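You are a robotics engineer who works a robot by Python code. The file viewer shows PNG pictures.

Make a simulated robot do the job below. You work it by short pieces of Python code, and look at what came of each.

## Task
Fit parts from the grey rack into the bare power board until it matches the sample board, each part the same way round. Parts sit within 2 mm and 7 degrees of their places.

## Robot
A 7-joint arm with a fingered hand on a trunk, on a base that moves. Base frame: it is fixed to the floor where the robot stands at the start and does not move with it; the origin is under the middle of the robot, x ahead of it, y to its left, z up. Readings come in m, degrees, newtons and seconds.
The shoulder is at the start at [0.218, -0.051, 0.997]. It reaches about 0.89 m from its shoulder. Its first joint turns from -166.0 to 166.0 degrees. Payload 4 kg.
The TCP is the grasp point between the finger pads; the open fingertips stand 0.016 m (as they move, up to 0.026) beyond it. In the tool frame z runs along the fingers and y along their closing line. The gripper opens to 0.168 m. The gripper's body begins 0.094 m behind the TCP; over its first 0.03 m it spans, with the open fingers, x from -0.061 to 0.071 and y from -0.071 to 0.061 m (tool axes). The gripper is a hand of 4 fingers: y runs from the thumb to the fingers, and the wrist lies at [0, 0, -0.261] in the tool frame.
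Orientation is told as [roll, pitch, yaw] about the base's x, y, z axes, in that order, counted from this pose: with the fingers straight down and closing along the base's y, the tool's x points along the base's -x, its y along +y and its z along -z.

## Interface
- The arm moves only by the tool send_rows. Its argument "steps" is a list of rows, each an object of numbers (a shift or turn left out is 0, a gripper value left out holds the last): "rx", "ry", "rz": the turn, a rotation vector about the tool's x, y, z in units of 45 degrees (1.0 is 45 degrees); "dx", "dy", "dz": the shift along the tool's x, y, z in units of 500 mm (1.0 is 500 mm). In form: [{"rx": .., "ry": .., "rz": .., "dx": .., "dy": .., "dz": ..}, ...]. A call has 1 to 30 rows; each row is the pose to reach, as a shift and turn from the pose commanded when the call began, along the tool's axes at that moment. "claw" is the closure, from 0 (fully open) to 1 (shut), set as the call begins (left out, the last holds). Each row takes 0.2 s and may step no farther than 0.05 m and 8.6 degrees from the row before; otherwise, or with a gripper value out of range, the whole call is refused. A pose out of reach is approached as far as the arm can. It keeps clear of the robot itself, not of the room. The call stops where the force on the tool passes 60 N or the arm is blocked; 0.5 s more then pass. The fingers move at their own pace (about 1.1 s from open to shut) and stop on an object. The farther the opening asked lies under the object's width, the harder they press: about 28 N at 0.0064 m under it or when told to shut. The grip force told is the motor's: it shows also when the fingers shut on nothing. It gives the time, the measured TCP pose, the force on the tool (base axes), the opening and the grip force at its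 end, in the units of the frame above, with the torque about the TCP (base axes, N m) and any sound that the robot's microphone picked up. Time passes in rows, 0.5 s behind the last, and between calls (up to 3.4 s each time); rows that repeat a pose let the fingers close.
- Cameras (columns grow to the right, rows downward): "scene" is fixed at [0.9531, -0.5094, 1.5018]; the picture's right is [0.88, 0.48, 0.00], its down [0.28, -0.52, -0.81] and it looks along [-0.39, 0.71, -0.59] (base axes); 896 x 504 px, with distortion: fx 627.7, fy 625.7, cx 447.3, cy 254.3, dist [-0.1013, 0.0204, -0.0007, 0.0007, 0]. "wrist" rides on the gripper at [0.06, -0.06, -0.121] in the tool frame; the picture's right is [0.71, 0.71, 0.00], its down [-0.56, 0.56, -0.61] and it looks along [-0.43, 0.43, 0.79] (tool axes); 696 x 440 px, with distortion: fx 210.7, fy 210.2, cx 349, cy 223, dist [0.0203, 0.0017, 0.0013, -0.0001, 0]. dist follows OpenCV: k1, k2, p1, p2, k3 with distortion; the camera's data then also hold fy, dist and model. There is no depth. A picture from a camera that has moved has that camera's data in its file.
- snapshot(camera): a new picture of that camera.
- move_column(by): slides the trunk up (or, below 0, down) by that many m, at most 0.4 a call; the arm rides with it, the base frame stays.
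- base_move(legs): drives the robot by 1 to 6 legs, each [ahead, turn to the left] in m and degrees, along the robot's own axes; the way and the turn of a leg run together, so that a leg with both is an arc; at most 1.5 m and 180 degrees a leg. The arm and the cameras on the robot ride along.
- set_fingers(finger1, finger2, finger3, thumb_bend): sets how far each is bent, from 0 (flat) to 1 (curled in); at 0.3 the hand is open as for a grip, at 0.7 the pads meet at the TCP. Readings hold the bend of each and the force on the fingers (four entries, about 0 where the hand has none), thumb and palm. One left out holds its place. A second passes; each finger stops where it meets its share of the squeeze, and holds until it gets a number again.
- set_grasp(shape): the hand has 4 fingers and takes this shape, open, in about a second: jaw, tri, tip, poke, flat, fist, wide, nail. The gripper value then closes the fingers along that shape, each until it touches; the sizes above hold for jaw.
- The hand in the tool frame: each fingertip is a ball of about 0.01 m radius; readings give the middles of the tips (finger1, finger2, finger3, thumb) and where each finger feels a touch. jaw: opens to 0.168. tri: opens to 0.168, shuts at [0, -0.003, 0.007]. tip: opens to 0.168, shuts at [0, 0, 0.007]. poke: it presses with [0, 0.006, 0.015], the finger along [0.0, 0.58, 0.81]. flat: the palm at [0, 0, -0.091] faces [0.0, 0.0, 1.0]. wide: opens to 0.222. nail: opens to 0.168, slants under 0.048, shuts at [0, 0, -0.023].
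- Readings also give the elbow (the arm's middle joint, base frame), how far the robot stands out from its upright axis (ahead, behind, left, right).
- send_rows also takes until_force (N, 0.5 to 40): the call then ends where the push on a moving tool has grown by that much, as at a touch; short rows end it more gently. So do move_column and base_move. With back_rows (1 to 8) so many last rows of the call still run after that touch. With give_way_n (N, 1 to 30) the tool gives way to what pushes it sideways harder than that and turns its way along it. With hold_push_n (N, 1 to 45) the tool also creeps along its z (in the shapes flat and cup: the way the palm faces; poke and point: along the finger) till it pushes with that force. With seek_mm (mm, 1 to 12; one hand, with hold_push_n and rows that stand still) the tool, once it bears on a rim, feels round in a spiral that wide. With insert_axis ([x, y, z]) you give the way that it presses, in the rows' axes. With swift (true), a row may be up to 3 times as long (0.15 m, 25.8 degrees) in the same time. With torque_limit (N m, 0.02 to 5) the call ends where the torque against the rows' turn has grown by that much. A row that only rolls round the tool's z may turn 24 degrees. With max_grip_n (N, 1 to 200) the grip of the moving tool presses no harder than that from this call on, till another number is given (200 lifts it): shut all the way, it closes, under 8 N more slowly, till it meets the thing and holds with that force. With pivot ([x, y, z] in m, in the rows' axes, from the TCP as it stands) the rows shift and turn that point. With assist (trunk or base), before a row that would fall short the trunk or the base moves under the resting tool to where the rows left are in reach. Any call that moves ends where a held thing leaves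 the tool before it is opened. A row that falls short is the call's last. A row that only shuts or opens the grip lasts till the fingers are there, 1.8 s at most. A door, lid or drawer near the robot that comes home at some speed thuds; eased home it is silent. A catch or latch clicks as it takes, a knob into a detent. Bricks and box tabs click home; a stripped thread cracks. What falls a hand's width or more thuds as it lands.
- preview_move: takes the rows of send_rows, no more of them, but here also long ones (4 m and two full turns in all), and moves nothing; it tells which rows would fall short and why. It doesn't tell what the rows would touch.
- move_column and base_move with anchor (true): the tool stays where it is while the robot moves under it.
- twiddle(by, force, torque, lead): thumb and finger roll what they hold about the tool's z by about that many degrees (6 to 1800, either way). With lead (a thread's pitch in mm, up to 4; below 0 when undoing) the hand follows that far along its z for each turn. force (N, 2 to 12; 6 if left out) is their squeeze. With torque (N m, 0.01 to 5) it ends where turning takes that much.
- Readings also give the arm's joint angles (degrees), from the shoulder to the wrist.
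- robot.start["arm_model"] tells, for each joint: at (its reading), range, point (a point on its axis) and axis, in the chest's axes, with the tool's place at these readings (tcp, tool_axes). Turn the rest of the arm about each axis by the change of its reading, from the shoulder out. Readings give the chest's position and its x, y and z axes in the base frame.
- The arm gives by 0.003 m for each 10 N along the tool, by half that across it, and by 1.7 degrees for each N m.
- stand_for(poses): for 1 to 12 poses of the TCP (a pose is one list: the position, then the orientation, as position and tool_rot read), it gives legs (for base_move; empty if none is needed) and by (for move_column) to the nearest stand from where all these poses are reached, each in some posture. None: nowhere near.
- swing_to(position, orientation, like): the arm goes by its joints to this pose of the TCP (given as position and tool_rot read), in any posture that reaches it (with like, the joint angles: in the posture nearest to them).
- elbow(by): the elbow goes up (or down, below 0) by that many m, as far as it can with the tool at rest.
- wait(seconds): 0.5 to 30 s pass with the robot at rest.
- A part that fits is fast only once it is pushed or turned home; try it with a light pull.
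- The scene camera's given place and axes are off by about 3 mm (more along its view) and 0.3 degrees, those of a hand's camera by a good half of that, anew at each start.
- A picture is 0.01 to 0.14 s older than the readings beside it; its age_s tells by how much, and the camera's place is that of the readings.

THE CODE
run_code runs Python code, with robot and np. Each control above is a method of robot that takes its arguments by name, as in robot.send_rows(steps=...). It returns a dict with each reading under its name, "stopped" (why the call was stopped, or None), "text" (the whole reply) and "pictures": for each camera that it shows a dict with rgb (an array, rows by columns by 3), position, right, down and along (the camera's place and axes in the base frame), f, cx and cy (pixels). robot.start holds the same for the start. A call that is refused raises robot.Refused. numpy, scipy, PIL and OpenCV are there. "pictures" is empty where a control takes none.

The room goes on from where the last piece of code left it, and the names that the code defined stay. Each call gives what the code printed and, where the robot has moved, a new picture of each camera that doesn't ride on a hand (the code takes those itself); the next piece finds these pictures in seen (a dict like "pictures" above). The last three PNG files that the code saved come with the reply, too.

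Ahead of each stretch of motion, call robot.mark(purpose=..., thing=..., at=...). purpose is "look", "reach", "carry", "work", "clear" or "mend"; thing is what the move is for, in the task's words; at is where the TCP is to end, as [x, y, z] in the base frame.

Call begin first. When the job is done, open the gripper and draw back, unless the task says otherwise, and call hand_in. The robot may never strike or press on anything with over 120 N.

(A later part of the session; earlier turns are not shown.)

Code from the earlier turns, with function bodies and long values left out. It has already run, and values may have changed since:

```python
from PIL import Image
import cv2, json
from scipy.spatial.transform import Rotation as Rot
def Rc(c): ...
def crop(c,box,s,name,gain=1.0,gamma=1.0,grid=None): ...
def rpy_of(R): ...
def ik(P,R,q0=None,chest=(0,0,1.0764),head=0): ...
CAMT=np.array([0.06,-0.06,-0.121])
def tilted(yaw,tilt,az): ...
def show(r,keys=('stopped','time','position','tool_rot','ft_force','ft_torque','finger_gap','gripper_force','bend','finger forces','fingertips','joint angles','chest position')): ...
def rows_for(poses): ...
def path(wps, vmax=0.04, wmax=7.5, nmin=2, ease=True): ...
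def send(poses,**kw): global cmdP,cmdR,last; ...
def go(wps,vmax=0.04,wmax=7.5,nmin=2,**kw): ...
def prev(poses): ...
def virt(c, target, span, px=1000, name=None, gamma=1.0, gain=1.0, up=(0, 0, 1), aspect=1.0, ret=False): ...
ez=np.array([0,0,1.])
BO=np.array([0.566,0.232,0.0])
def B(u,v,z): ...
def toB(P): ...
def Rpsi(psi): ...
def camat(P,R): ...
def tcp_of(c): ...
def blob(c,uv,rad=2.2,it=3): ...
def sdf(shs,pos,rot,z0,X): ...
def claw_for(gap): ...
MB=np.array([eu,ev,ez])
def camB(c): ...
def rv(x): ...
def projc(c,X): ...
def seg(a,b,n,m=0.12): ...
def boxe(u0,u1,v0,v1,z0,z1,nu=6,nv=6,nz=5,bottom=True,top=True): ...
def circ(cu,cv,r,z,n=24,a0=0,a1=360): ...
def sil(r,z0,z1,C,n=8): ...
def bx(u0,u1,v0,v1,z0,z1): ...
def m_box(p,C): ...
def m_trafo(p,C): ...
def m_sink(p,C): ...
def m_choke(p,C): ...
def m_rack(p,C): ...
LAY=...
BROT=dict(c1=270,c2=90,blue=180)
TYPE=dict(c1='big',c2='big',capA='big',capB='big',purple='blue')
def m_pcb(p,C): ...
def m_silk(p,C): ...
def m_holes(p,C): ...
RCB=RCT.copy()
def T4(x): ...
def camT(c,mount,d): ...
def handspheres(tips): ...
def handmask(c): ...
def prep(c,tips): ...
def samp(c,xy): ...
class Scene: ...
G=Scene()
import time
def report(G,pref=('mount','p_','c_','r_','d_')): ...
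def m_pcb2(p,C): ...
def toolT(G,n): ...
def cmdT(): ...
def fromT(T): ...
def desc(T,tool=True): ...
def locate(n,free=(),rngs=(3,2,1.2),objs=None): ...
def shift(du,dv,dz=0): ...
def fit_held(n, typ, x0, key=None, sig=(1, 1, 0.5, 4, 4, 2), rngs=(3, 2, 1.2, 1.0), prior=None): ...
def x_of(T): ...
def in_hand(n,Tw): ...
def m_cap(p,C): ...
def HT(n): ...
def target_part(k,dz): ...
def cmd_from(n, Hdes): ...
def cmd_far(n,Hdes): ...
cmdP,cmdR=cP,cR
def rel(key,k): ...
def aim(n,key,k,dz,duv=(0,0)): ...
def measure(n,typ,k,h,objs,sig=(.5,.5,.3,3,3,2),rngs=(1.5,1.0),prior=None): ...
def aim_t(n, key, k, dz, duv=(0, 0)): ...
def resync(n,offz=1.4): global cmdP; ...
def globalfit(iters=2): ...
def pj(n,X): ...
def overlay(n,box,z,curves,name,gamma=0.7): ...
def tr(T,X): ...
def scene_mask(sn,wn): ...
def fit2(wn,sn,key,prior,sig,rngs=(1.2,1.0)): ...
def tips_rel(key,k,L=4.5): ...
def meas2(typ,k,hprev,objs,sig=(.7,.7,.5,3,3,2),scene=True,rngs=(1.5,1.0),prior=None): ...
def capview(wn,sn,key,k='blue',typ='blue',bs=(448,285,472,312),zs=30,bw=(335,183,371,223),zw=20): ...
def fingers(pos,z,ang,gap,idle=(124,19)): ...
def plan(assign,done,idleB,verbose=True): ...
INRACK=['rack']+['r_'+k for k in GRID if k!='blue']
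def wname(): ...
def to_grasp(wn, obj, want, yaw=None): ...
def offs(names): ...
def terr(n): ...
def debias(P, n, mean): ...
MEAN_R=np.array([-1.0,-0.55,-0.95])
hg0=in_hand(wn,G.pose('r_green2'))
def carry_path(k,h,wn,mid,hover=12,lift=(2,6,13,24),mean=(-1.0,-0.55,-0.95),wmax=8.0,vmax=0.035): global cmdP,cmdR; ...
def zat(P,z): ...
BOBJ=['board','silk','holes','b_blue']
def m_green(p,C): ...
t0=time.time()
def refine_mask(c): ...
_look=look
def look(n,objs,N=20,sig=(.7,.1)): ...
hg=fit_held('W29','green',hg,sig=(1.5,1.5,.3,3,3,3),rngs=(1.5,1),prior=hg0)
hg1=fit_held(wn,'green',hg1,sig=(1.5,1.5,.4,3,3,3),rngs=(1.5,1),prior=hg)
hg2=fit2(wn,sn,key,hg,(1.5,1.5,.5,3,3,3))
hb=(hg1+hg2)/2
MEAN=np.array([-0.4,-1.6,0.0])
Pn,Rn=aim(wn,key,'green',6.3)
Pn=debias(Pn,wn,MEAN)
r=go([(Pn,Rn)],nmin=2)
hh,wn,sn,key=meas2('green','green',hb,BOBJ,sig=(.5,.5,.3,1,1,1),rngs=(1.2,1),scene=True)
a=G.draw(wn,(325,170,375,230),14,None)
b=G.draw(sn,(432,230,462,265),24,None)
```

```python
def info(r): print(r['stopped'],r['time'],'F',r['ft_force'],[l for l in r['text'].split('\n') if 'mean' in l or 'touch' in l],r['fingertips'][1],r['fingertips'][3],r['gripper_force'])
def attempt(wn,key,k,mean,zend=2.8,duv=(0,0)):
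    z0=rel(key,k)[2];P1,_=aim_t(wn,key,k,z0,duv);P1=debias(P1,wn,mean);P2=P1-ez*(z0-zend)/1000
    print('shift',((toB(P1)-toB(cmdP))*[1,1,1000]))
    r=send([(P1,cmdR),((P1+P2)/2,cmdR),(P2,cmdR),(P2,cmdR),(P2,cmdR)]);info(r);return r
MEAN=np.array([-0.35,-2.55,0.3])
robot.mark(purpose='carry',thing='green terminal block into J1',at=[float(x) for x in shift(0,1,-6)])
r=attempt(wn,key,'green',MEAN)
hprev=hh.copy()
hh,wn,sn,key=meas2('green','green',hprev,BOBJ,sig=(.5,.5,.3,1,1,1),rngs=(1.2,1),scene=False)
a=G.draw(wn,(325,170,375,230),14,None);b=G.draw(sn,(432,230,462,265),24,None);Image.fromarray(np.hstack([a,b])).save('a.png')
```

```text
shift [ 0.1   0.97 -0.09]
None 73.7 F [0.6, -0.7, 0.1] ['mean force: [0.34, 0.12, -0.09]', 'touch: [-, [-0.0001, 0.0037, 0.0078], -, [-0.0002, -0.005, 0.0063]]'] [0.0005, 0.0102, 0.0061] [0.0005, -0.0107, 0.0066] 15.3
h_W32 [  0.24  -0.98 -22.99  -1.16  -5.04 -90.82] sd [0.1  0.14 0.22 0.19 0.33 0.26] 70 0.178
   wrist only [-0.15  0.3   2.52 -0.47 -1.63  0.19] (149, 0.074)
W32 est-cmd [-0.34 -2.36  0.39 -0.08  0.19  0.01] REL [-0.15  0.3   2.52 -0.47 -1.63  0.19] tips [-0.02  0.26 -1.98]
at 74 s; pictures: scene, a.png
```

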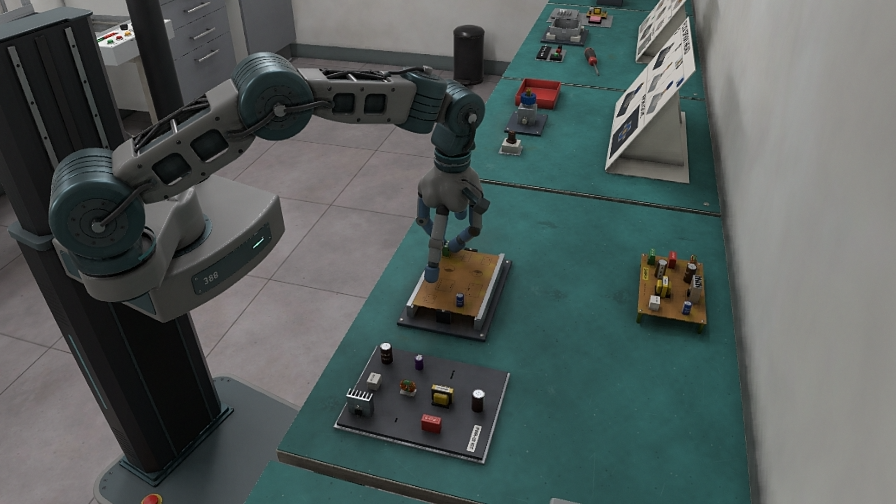

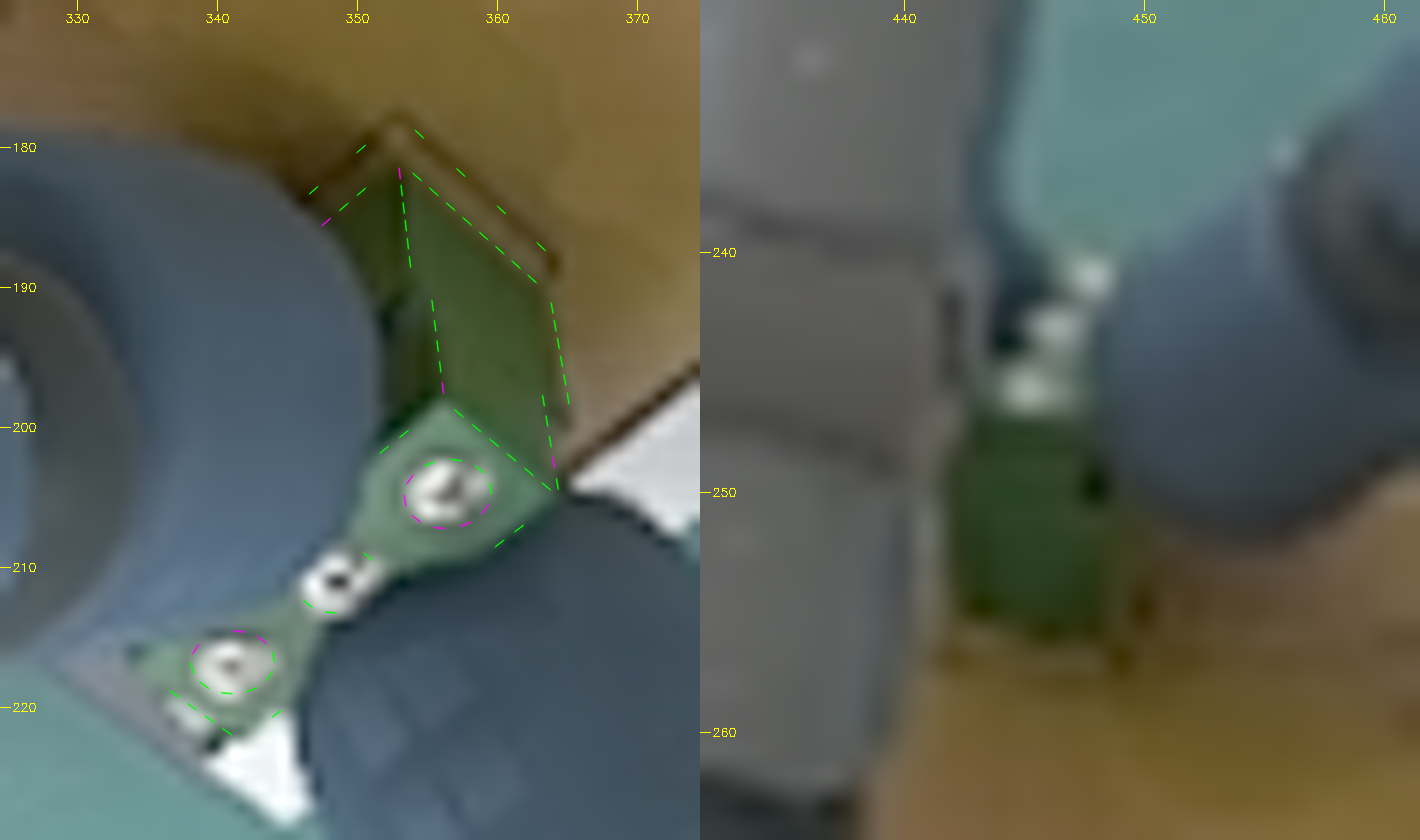

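```python
def seat(dz):
    P1=shift(0,0,-dz/2);P2=shift(0,0,-dz);r=send([(P1,cmdR),(P2,cmdR),(P2,cmdR),(P2,cmdR)]);info(r);return r
robot.mark(purpose='work',thing='green terminal block down onto the board',at=[float(x) for x in shift(0,0,-3)])
r=seat(4.0)
hh,wn,sn,key=meas2('green','green',hprev,BOBJ,sig=(.5,.5,.3,1,1,1),rngs=(1.2,1),scene=False)
a=G.draw(wn,(325,170,375,230),14,None);b=G.draw(sn,(432,230,462,265),24,None);Image.fromarray(np.hstack([a,b])).save('a.png')
```

```text
None 74.6 F [0.5, 0.0, 2.8] ['mean force: [-0.44, -0.61, 2.2]', 'touch: [-, [-0.0006, 0.0041, 0.007], -, [-0.0001, -0.0059, 0.0066]]'] [0.0002, 0.0091, 0.0061] [0.0001, -0.0122, 0.0058] 14.6
h_W33 [  0.4   -0.78 -22.98  -1.01  -4.01 -91.05] sd [0.1  0.14 0.23 0.2  0.31 0.27] 72 0.259
   wrist only [-0.25  0.62 -0.5  -0.33 -0.66 -0.02] (144, 0.062)
W33 est-cmd [-0.27 -2.19  1.35 -0.15  0.2   0.03] REL [-0.25  0.62 -0.5  -0.33 -0.66 -0.02] tips [-0.2  0.6 -5. ]
at 75 s; pictures: scene, a.png
```

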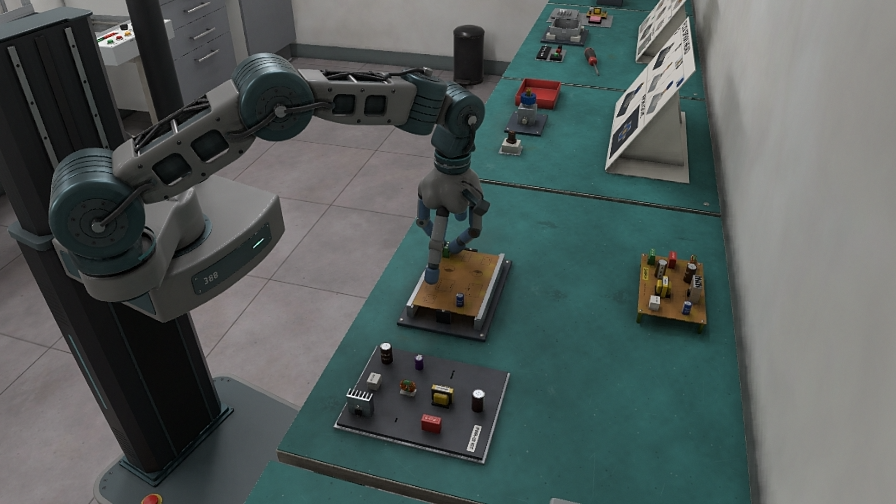

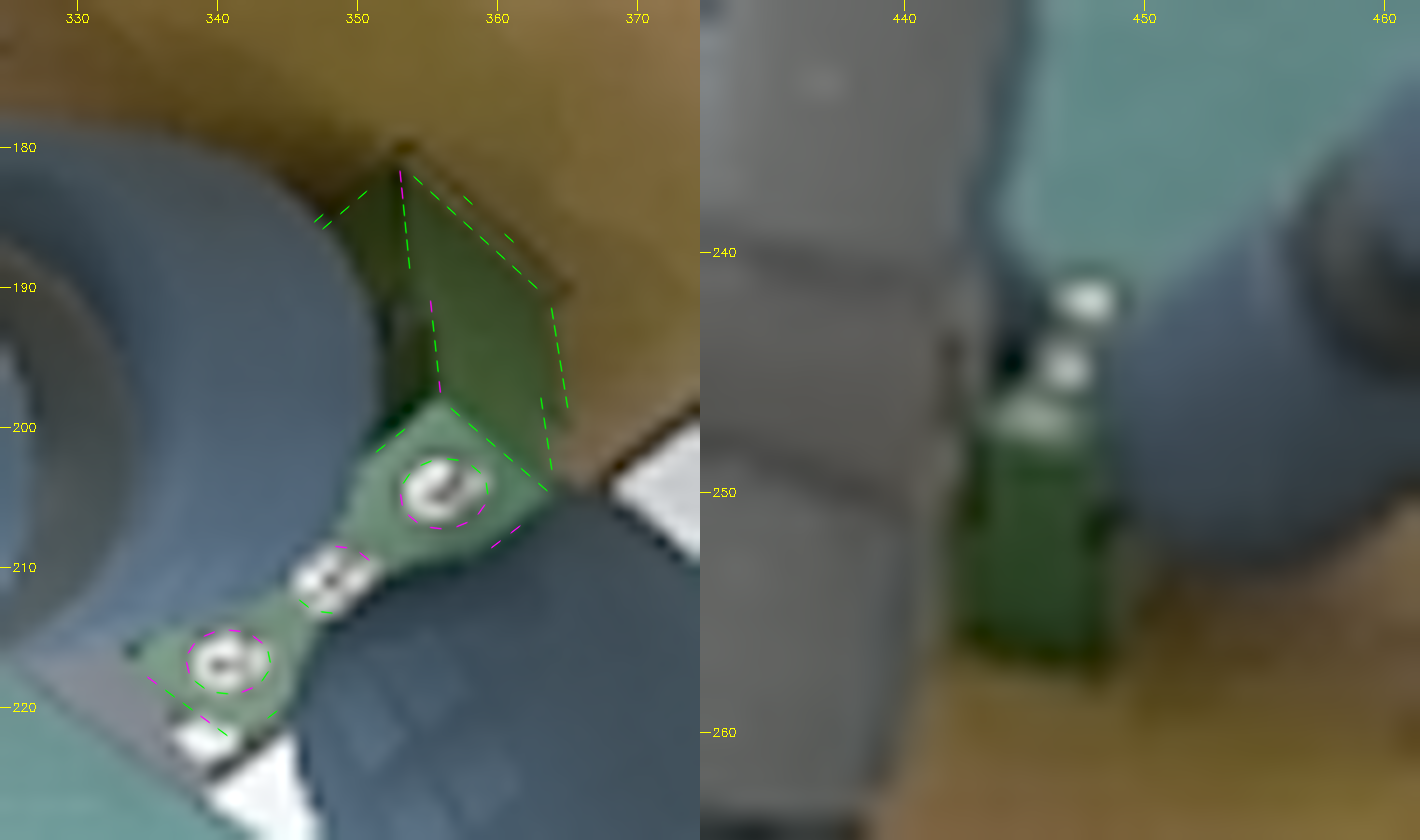

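```python
def Rz(a): return Rot.from_euler('z',a,degrees=True).as_matrix()
def Rh(psi,tilt=0): return Rpsi(psi)@rv([0,tilt,0])
PINCH=np.array([0.1,0.4,-6.0])
def grip_pose(obj,gp,R,mean,up=0):
    # commanded TCP that puts the pinch point on the part's point gp
    X=tr(G.pose(obj),[gp])[0]+[0,0,up];n=[k for k in G.cams if k.startswith('W')][-1]
    TH=np.linalg.inv(toolT(G,n))@HT(n);p=tr(TH,[PINCH])[0]
    t=X-MB@R@p-np.array(mean);return BO+MB.T@t/1000
def grip_err(n,obj,gp): return tr(np.linalg.inv(HT(n))@G.pose(obj),[gp])[0]-PINCH
def chain(first,wps,**kw):
    global cmdP,cmdR
    p0,R_=cmdP,cmdR;cmdP,cmdR=first[-1]
    try: rest=path(wps,**kw)
    finally: cmdP,cmdR=p0,R_
    return first+rest
def release(gap,thing,top=26):
    p0=cmdP.copy();robot.mark(purpose='clear',thing=thing,at=[float(x) for x in p0+ez*top/1000])
    r=send([(p0,cmdR)]+[(p0+ez*z/1000,cmdR) for z in(3,12,top)],claw=claw_for(gap));info(r);return r
def placed(k,typ=None):
    G.add('b_'+k,[*LAY[k],0,0,0,BROT.get(k,0)],[.5,.5,.5,2,2,3]);G.objs['b_'+k]=(typ or TYPE.get(k,k),'board','b_'+k);BOBJ.append('b_'+k)
r=release(0.034,'green terminal block');placed('green')
wn=wname();c=look(wn,BOBJ);print(locate(wn,free=['b_green']),G.x['b_green']-[*LAY['green'],0,0,0,0])
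G.draw(wn,(300,130,400,230),9,'b.png')
GP=(0,0,13);Rg=Rh(-0.3,4);Ph=grip_pose('r_trafo',GP,Rg,MEAN_R,up=24)
robot.mark(purpose='reach',thing='transformer',at=[float(x) for x in Ph-ez*0.024])
p0=cmdP.copy()
r=go([(zat(p0+(Ph-p0)*0.45,0.888),Rh(40,2)),(zat(p0+(Ph-p0)*0.92,0.878),Rh(4,4)),(Ph,Rg)],vmax=0.04);show(r)
wn=wname();c=look(wn,INRACK);print(wn,locate(wn),'est-cmd',desc(toolT(G,wn))-desc(cmdT()),grip_err(wn,'r_trafo',(0,0,37)))
G.draw(wn,(280,130,420,270),8,'a.png')
```

```text
None 76.9 F [0.0, 0.6, 0.8] [] [0.0002, 0.0265, 0.0064] [0.0002, -0.026, 0.0074] 0.2
(266, 0.106) [ 0.77 -1.07  0.02 -3.78 -3.04  2.12]
{'stopped': None, 'time': 80.4, 'position': [0.6669, 0.0045, 0.8576], 'tool_rot': [0.1, 4.3, 12.2], 'ft_force': [0.3, 0.8, -1.2], 'ft_torque': [-0.03, 0.02, 0.0], 'finger_gap': 0.0334, 'gripper_force': 0.0, 'bend': [0.05, 0.62, 0.05, 0.62], 'finger forces': [0.0, 0.1, 0.0, 0.0, 0.1, 0.0], 'fingertips': [[0.124, 0.0003, -0.0137], [0.0002, 0.0265, 0.0064], [-0.1242, 0.0001, -0.0122], [0.0002, -0.026, 0.0074]], 'joint angles': [74.8, -93.0, 63.6, 48.7, -2.1, 71.7, -82.1], 'chest position': [0.0793, 0.0003, 1.1084]}
W35 (426, 0.229) est-cmd [-0.61 -1.18  0.54  0.15  0.32 -0.06] [-0.25  0.61 -1.52]
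at 80 s; pictures: scene, b.png, a.png
```

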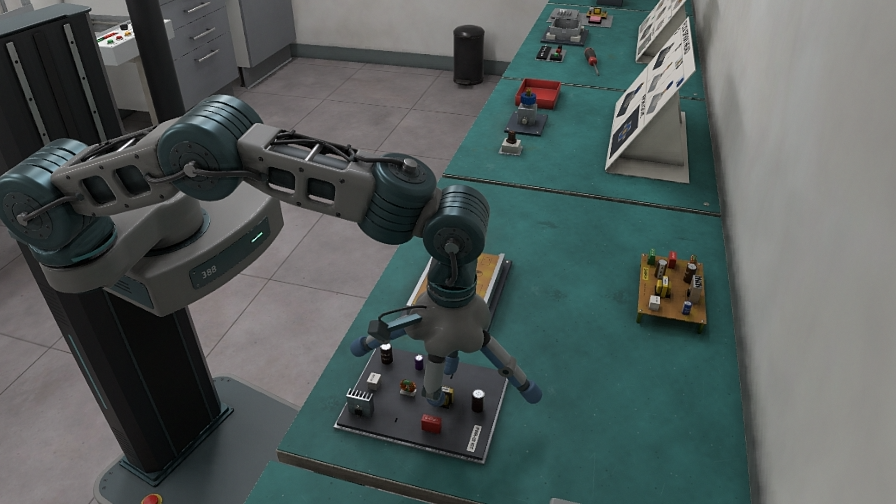

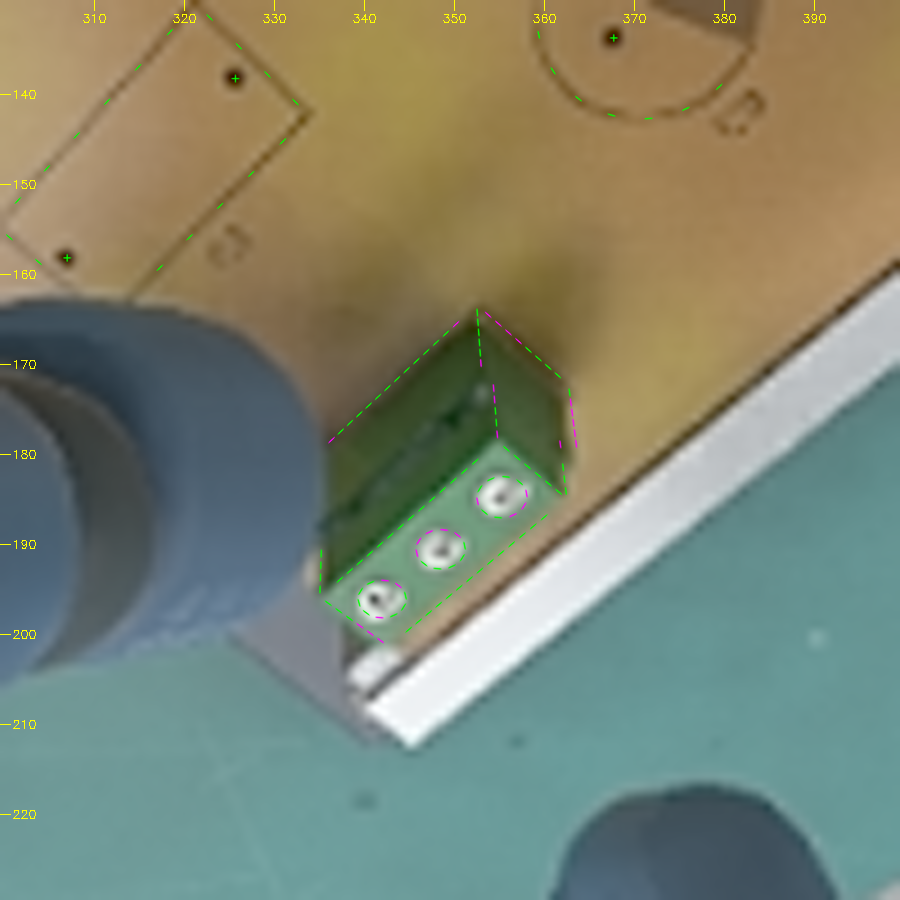

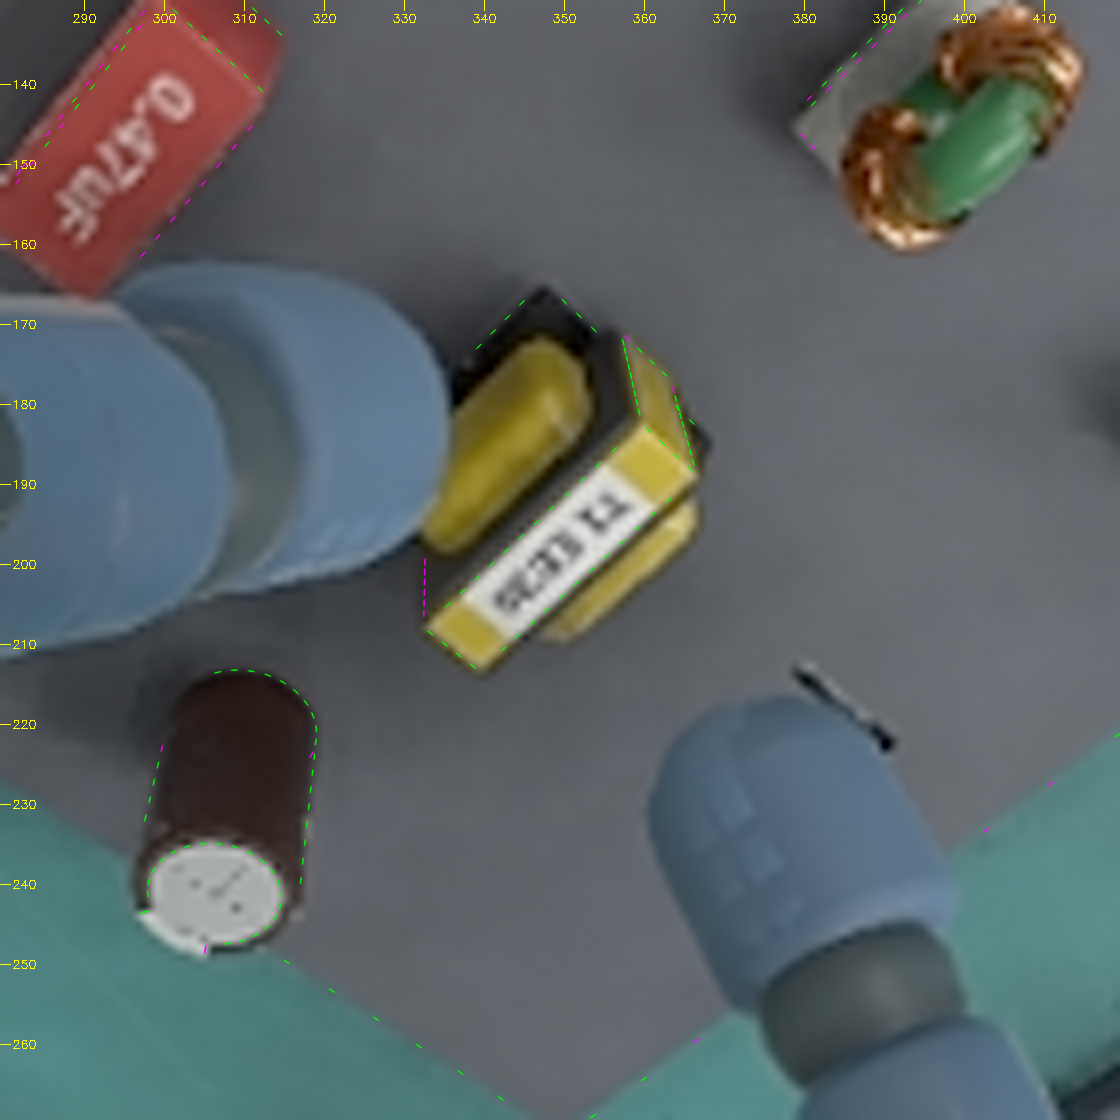

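```python
G.x['b_green']=np.array([*LAY['green'],0,0,0,0.]);G.obs=[o for o in G.obs if not o['o'].startswith('b_')]
_detect=Scene.detect
def detect2(s,*a,**k):
    _detect(s,*a,**k)
    if not getattr(s,'useb',False): s.obs=[o for o in s.obs if not o['o'].startswith('b_')]
Scene.detect=detect2
globalfit(1);report(G,('mount','d_trafo','r_trafo'))
def down_to(obj,gp,mean):
    Pg=grip_pose(obj,gp,cmdR,mean);r=go([(Pg,cmdR)],vmax=0.01);info(r)
    wn=wname();c=look(wn,INRACK);q=locate(wn);e=grip_err(wn,obj,gp);print(wn,q,'est-cmd',desc(toolT(G,wn))-desc(cmdT()),'grip err',e);return wn,e
wn,e=down_to('r_trafo',GP,(-0.8,-0.85,0.1))
G.draw(wn,(300,150,400,250),10,'a.png')
```

```text
mount [ 0.75 -0.51  1.23 -0.1  -0.23 -0.02] [0.17 0.16 1.2  0.02 0.02 0.06]
d_trafo {'bu': 12.88, 'bv': 12.9, 'bh': 3.0, 'cu': 3.79, 'hv': 15.06, 'z0': 1.93, 'h': 24.62} 
r_trafo [26.14 -0.05  0.    0.    0.   90.08] 
None 82.5 F [-1.0, 0.1, -0.3] [] [0.0002, 0.0265, 0.0064] [0.0002, -0.026, 0.0074] 0.0
W36 (355, 0.256) est-cmd [-1.28 -1.45 -0.03  0.11  0.23 -0.04] grip err [0.5  0.59 0.16]
at 83 s; pictures: scene, a.png
```

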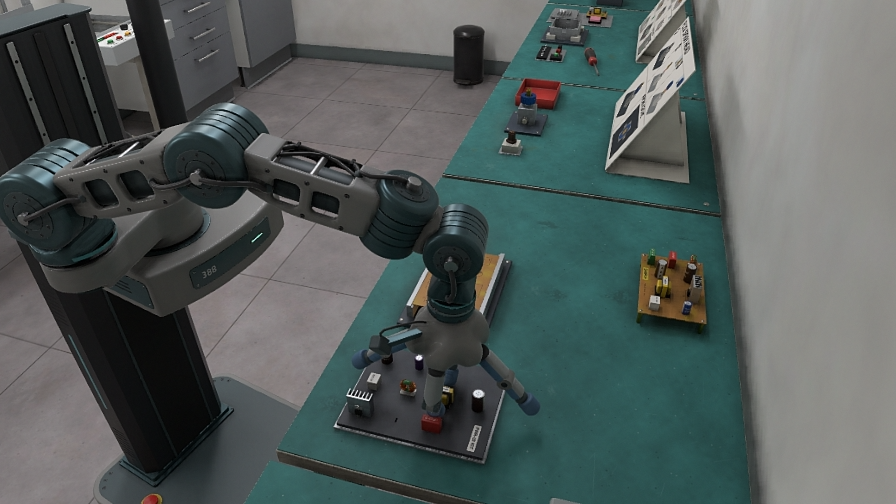

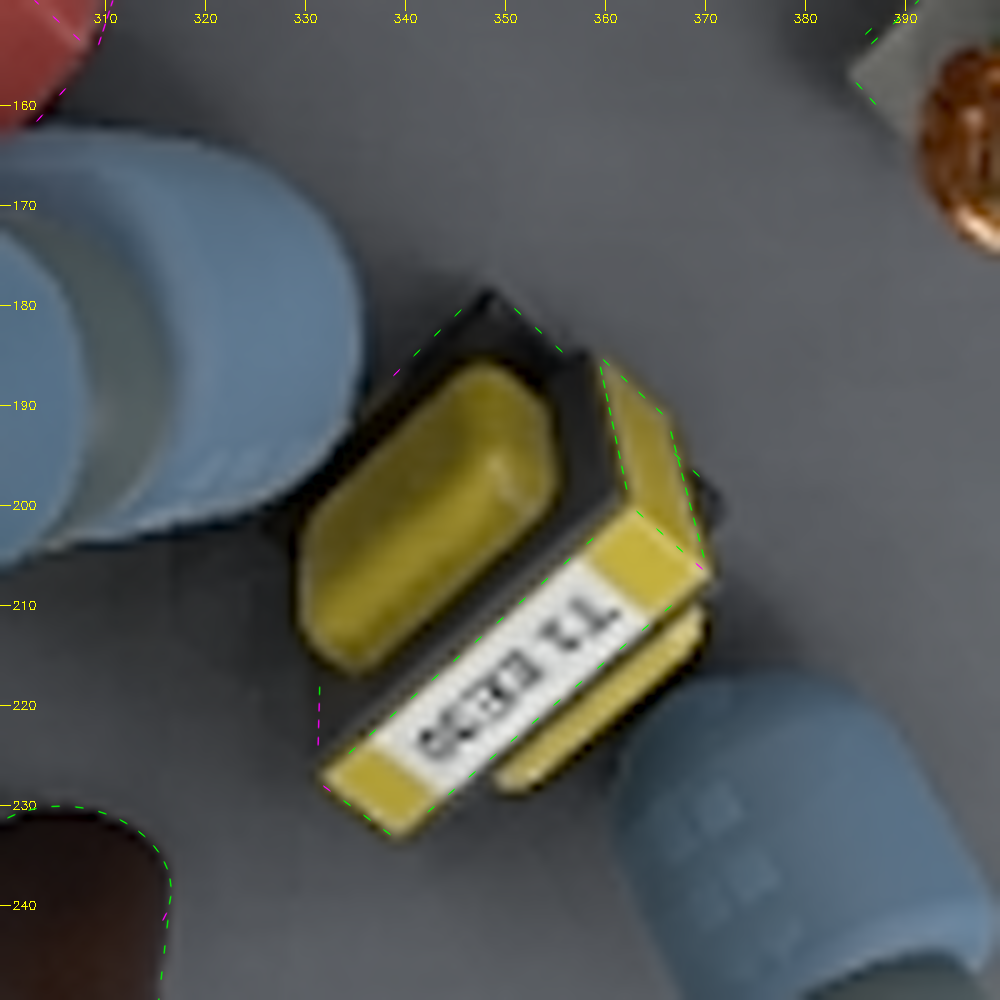

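```python
def close_on(wn0,obj,typ,force=15):
    h0=in_hand(wn0,G.pose(obj));print('before',h0)
    r=send([(cmdP,cmdR)],claw=1.0,max_grip_n=force);info(r);print(r['bend'],r['finger forces'])
    if obj in INRACK: INRACK.remove(obj)
    wn=wname();c=look(wn,INRACK);print(wn,locate(wn))
    h=fit_held(wn,typ,h0,sig=(1,1.5,.3,3,3,3))
    print('in rack',x_of(np.linalg.inv(G.pose(obj))@G.pose('h_'+wn)));return h0,h,wn
globalfit(1)
ht0,ht,wn=close_on(wn,'r_trafo','trafo')
G.draw(wn,(310,165,390,245),12,'a.png')
```

```text
before [  1.49   0.95 -18.81  -4.     0.23  90.15]
None 84.0 F [-0.9, -0.5, -0.3] ['mean force: [-0.11, 0.12, 0.02]', 'touch: [-, [-0.0006, 0.0113, 0.0065], -, [0.0005, -0.0109, 0.0059]]'] [-0.0002, 0.019, 0.0064] [0.0004, -0.0165, 0.0063] 15.0
[0.16, 0.66, 0.16, 0.65] [0.1, 14.2, 0.0, 0.1, 14.0, 0.0]
W37 (241, 0.266)
h_W37 [  1.71   0.7  -18.68  -4.05   2.91  90.08] sd [0.1  0.22 0.21 0.18 0.41 0.21] 62 0.095
in rack [-0.08 -0.18  0.15 -0.16  2.72  0.06]
at 84 s; pictures: scene, a.png
```

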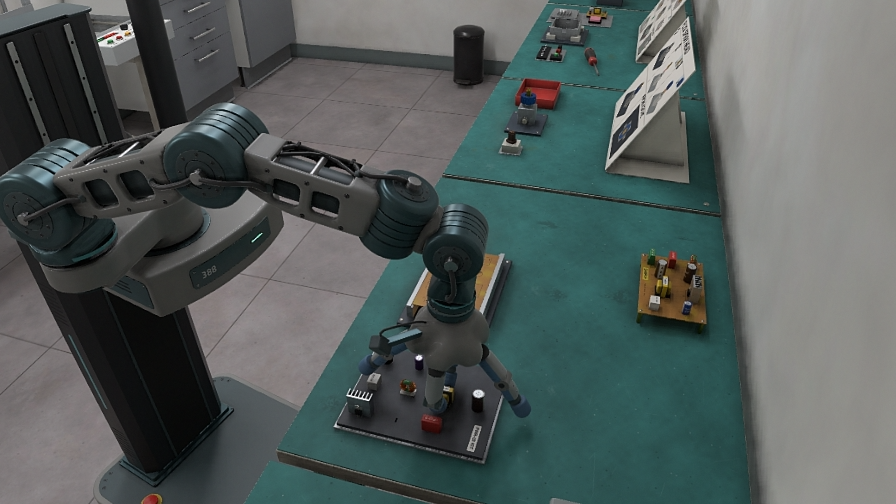

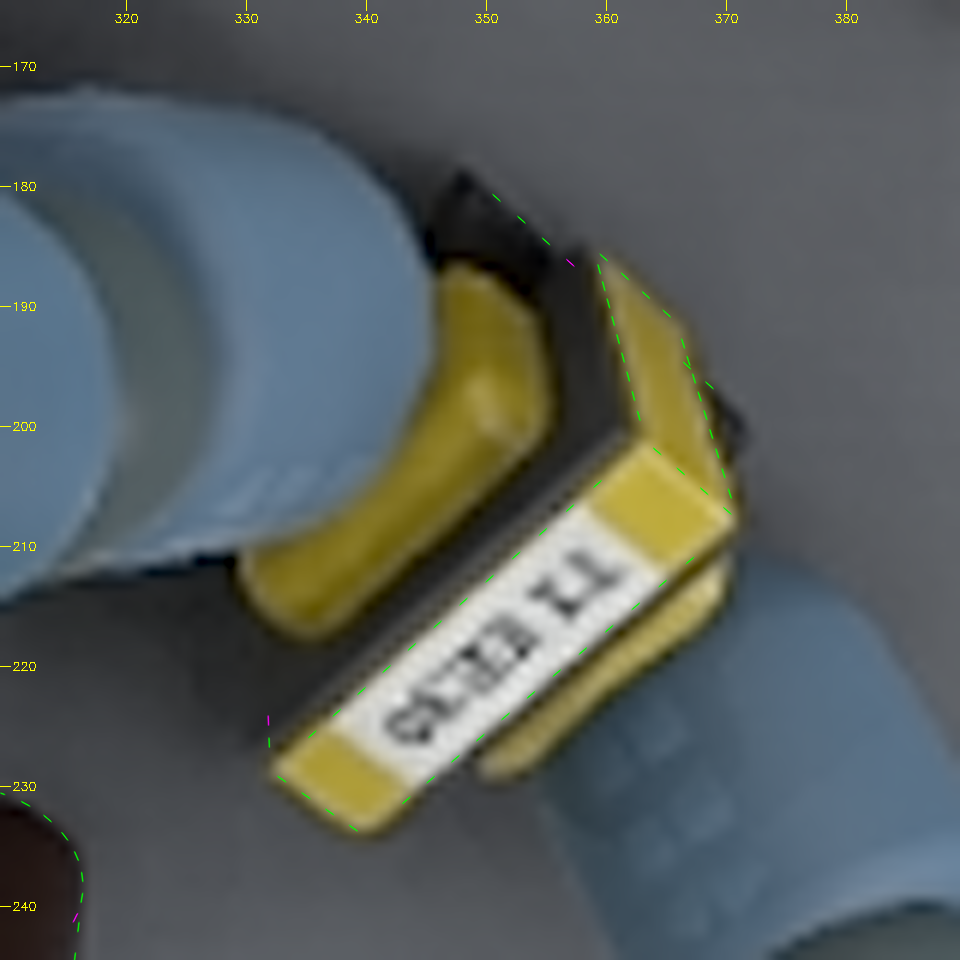

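```python
def carry(k,h,wn,turn,mean,hover=13,lift=(4,12,25),ztop=0.888,fr=((0.1,0.12),(0.88,0.9)),wmax=8.0,vmax=0.04,tiltfix=1.0):
    Hd=target_part(k,hover)@np.linalg.inv(T4(h));Hn=HT(wn)
    Tt=Hd@np.linalg.inv(Hn)@toolT(G,wn);Tt[:3,3]-=np.array(mean);Pe,Re=fromT(Tt)
    p0=cmdP.copy();R_=cmdR.copy();up=[(p0+ez*z/1000,R_) for z in lift]
    dR=Rot.from_matrix((Rz(turn)@R_).T@Re).as_rotvec(degrees=True);print('rest of turn',dR)
    assert np.linalg.norm(dR)<12
    fr=list(fr)
    if abs(turn)>120: fr.insert(1,(0.5,0.5))
    wps=[(zat(p0+(Pe-p0)*a,ztop),Rz(turn*b)@R_@rv(dR*b)) for a,b in fr]+[(Pe,Re)]
    pp=chain(up,wps,vmax=vmax,wmax=wmax);print(len(pp),toB(Pe),rpy_of(Re));return pp
def views(wn,sn,k,bw=(315,160,385,245),zw=11,name='a.png'):
    uv=pj(sn,tr(target_part(k,0),[(0,0,14)]))[0].astype(int);bs=(int(uv[0]-22),int(uv[1]-24),int(uv[0]+22),int(uv[1]+22))
    a=G.draw(wn,bw,zw,None);b=G.draw(sn,bs,16,None);n=max(len(a),len(b));pad=lambda x:np.pad(x,((0,n-len(x)),(0,0),(0,0)))
    Image.fromarray(np.hstack([pad(a),pad(b)])).save(name)
pp=carry('trafo',ht,wn,-90,(-0.8,-0.9,0),lift=(5,15,28),ztop=0.886)
robot.mark(purpose='carry',thing='transformer to T1 on the power board',at=[float(x) for x in pp[-1][0]-ez*0.013])
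r=send(pp);info(r);print(r['bend'],r['joint angles'])
ht1,wn,sn,key=meas2('trafo','trafo',ht,BOBJ,sig=(1,1.5,.4,3,3,3),rngs=(3,2,1.2,1),scene=True)
views(wn,sn,'trafo');crop(G.cams[sn][0],(330,330,520,470),6,'b.png',gamma=0.7)
```

```text
rest of turn [-2.8   0.29 -0.01]
17 [-15.39 -14.92   0.87] [  2.8    4.29 -77.68]
None 87.9 F [-0.4, -0.7, -1.3] ['touch: [-, [-0.0006, 0.0125, 0.0066], -, [-0.0003, -0.0116, 0.0063]]'] [-0.0002, 0.019, 0.0064] [0.0004, -0.0165, 0.0063] 15.1
[0.27, 0.66, 0.28, 0.65] [74.8, -118.4, 55.0, 63.3, -3.9, 56.9, 34.6]
h_W38 [  1.75   0.78 -18.58  -4.27   2.58  90.15] sd [0.11 0.19 0.23 0.21 0.36 0.22] 62 0.116
   wrist only [-0.33  0.28 13.41 -0.18 -0.37  0.19] (68, 0.108)
h_W38 [  1.68   0.59 -18.4   -4.3    2.78  90.07] sd [0.07 0.13 0.09 0.2  0.31 0.18] [('W38', 61, 0.21), ('S38', 66, 0.25)]
W38 est-cmd [-1.2  -0.59  0.32  0.04  0.05  0.14] REL [-0.52  0.34 13.58 -0.21 -0.17  0.11] tips [-0.51  0.32  9.08]
at 88 s; pictures: scene, a.png, b.png
```

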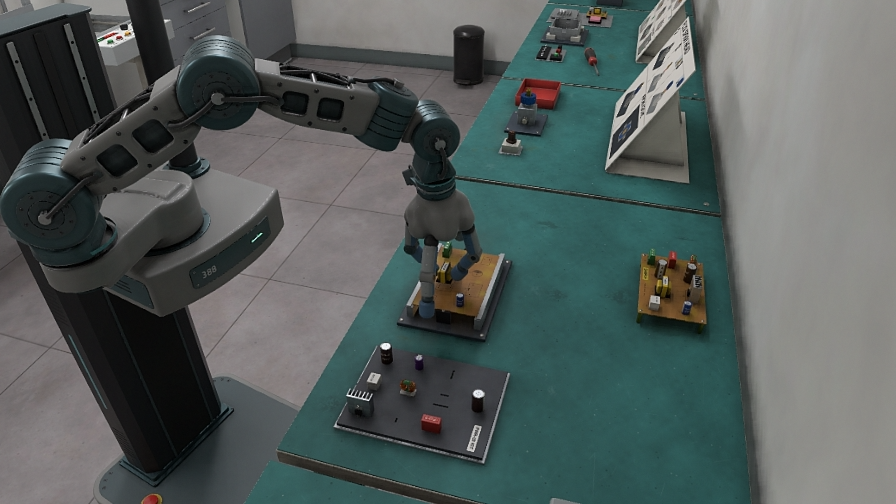

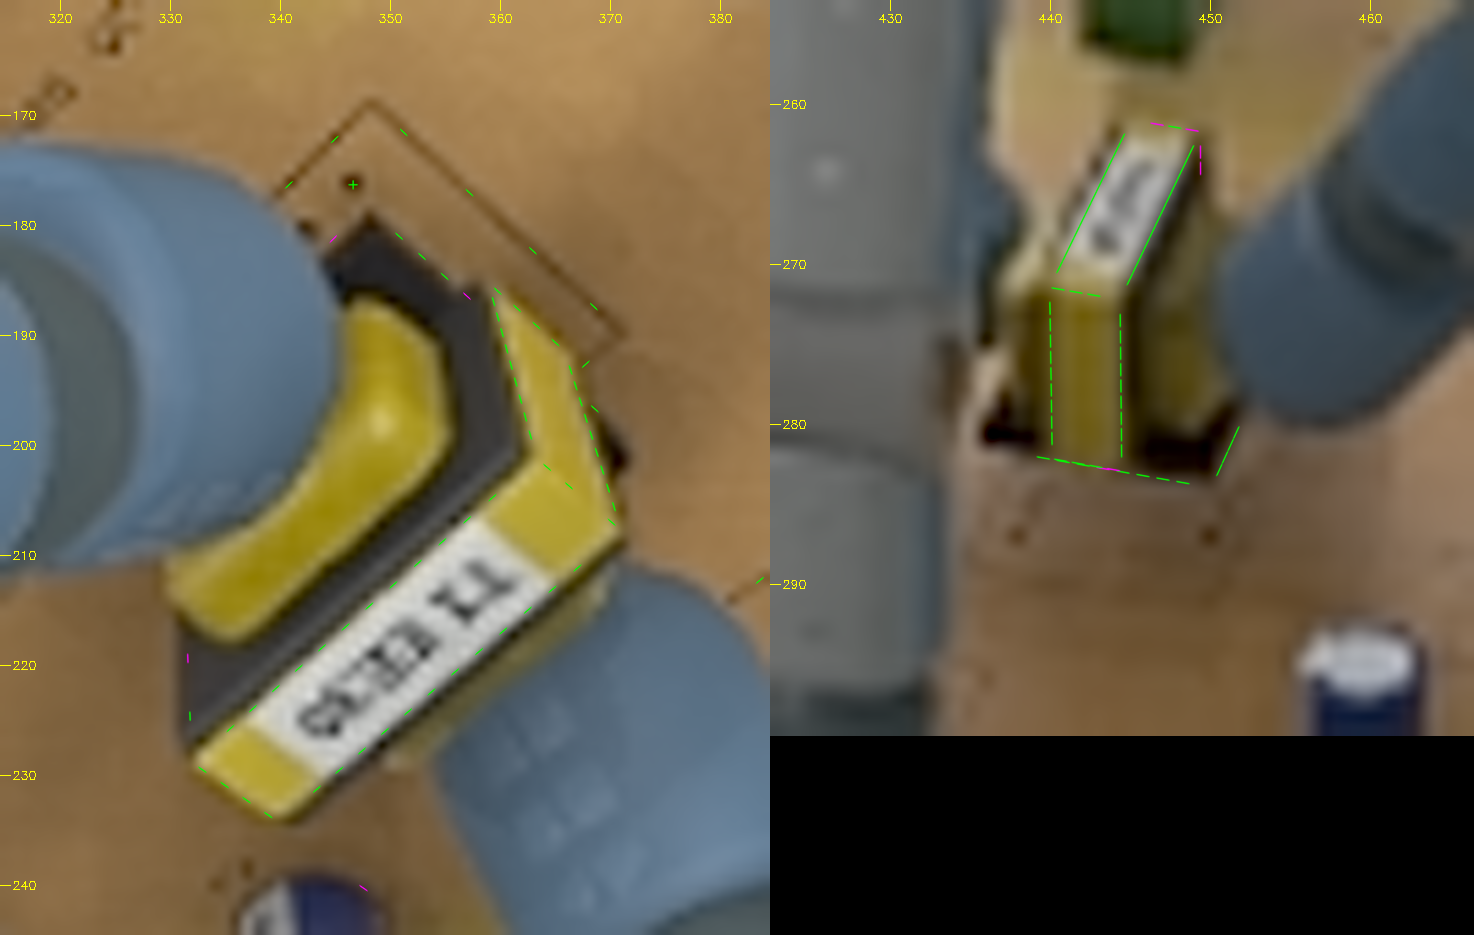

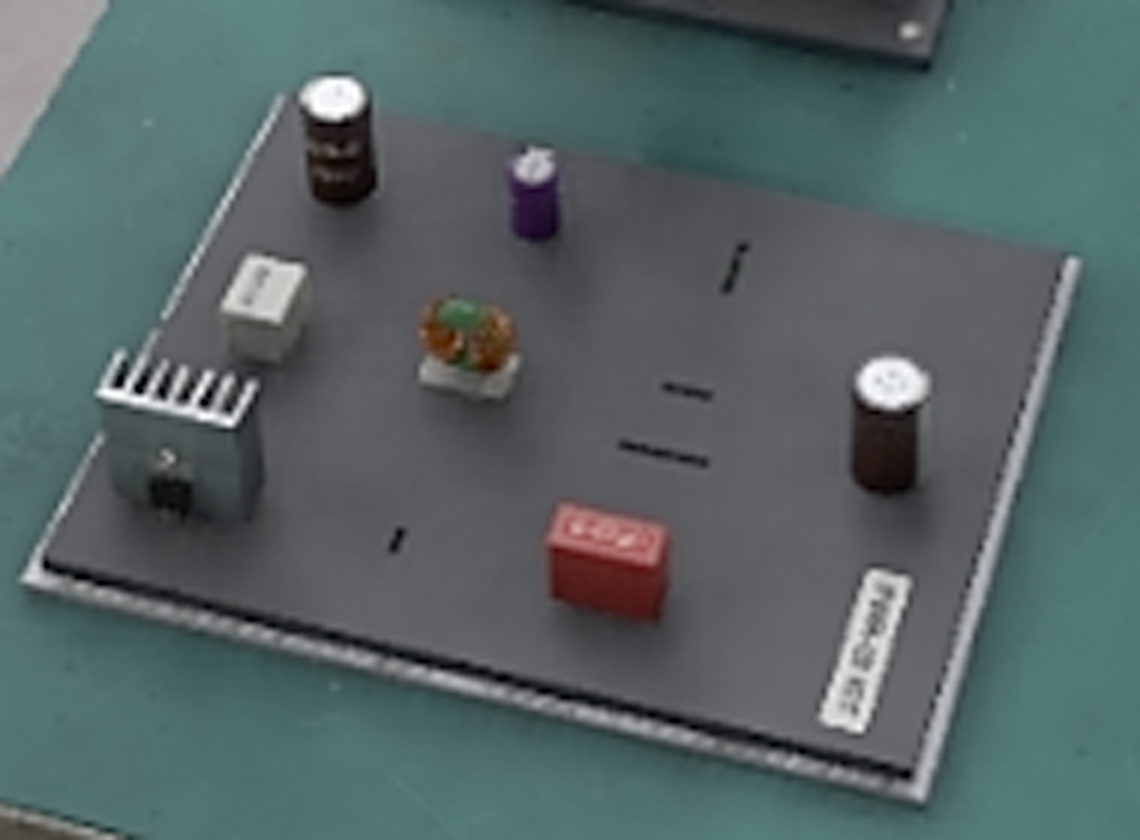

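```python
def attempt(wn,key,k,mean,zend=2.9,duv=(0,0),zmid=6.3):
    z0=rel(key,k)[2];P1,_=aim_t(wn,key,k,0,duv);P1=debias(P1,wn,mean)
    zs=([max(zmid,z0-4)] if z0>zmid+4.5 else [])+[min(zmid,z0),(min(zmid,z0)+zend)/2,zend,zend,zend]
    print('shift',((toB(P1+ez*z0/1000)-toB(cmdP))*[1,1,1000]),zs)
    r=send([(P1+ez*z/1000,cmdR) for z in zs]);info(r);return r
hb=(G.x[key]+ht)/2;hb[2]=-18.55;G.x[key]=hb.copy();print(rel(key,'trafo'))
MEAN=np.array([-1.05,-0.65,0.2])
r=attempt(wn,key,'trafo',MEAN)
hh,wn,sn,key=meas2('trafo','trafo',hb,BOBJ,sig=(.5,.5,.4,1.5,1.5,1),rngs=(1.5,1),scene=False)
views(wn,sn,'trafo');G.draw(wn,(230,20,480,280),4,'b.png')
```

```text
[-0.46  0.33 13.44 -0.08 -0.1   0.12]
shift [ 0.29 -0.27  0.12] [np.float64(9.439661435590665), 6.3, 4.6, 2.9, 2.9, 2.9]
None 89.4 F [0.5, 0.4, -0.3] ['mean force: [-0.05, -0.36, -0.24]', 'touch: [-, [0.0004, 0.0123, 0.0066], -, [0.0007, -0.0107, 0.006]]'] [-0.0002, 0.019, 0.0064] [0.0004, -0.0165, 0.0063] 15.7
h_W39 [  1.55   0.45 -18.42  -4.03   2.74  90.23] sd [0.11 0.2  0.23 0.21 0.36 0.21] 61 0.106
   wrist only [-0.78  0.42  2.58  0.13 -0.15  0.37] (59, 0.089)
W39 est-cmd [-1.6  -0.39 -0.25 -0.03  0.11  0.23] REL [-0.78  0.42  2.58  0.13 -0.15  0.37] tips [-0.77  0.43 -1.92]
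at 89 s; pictures: scene, a.png, b.png
```

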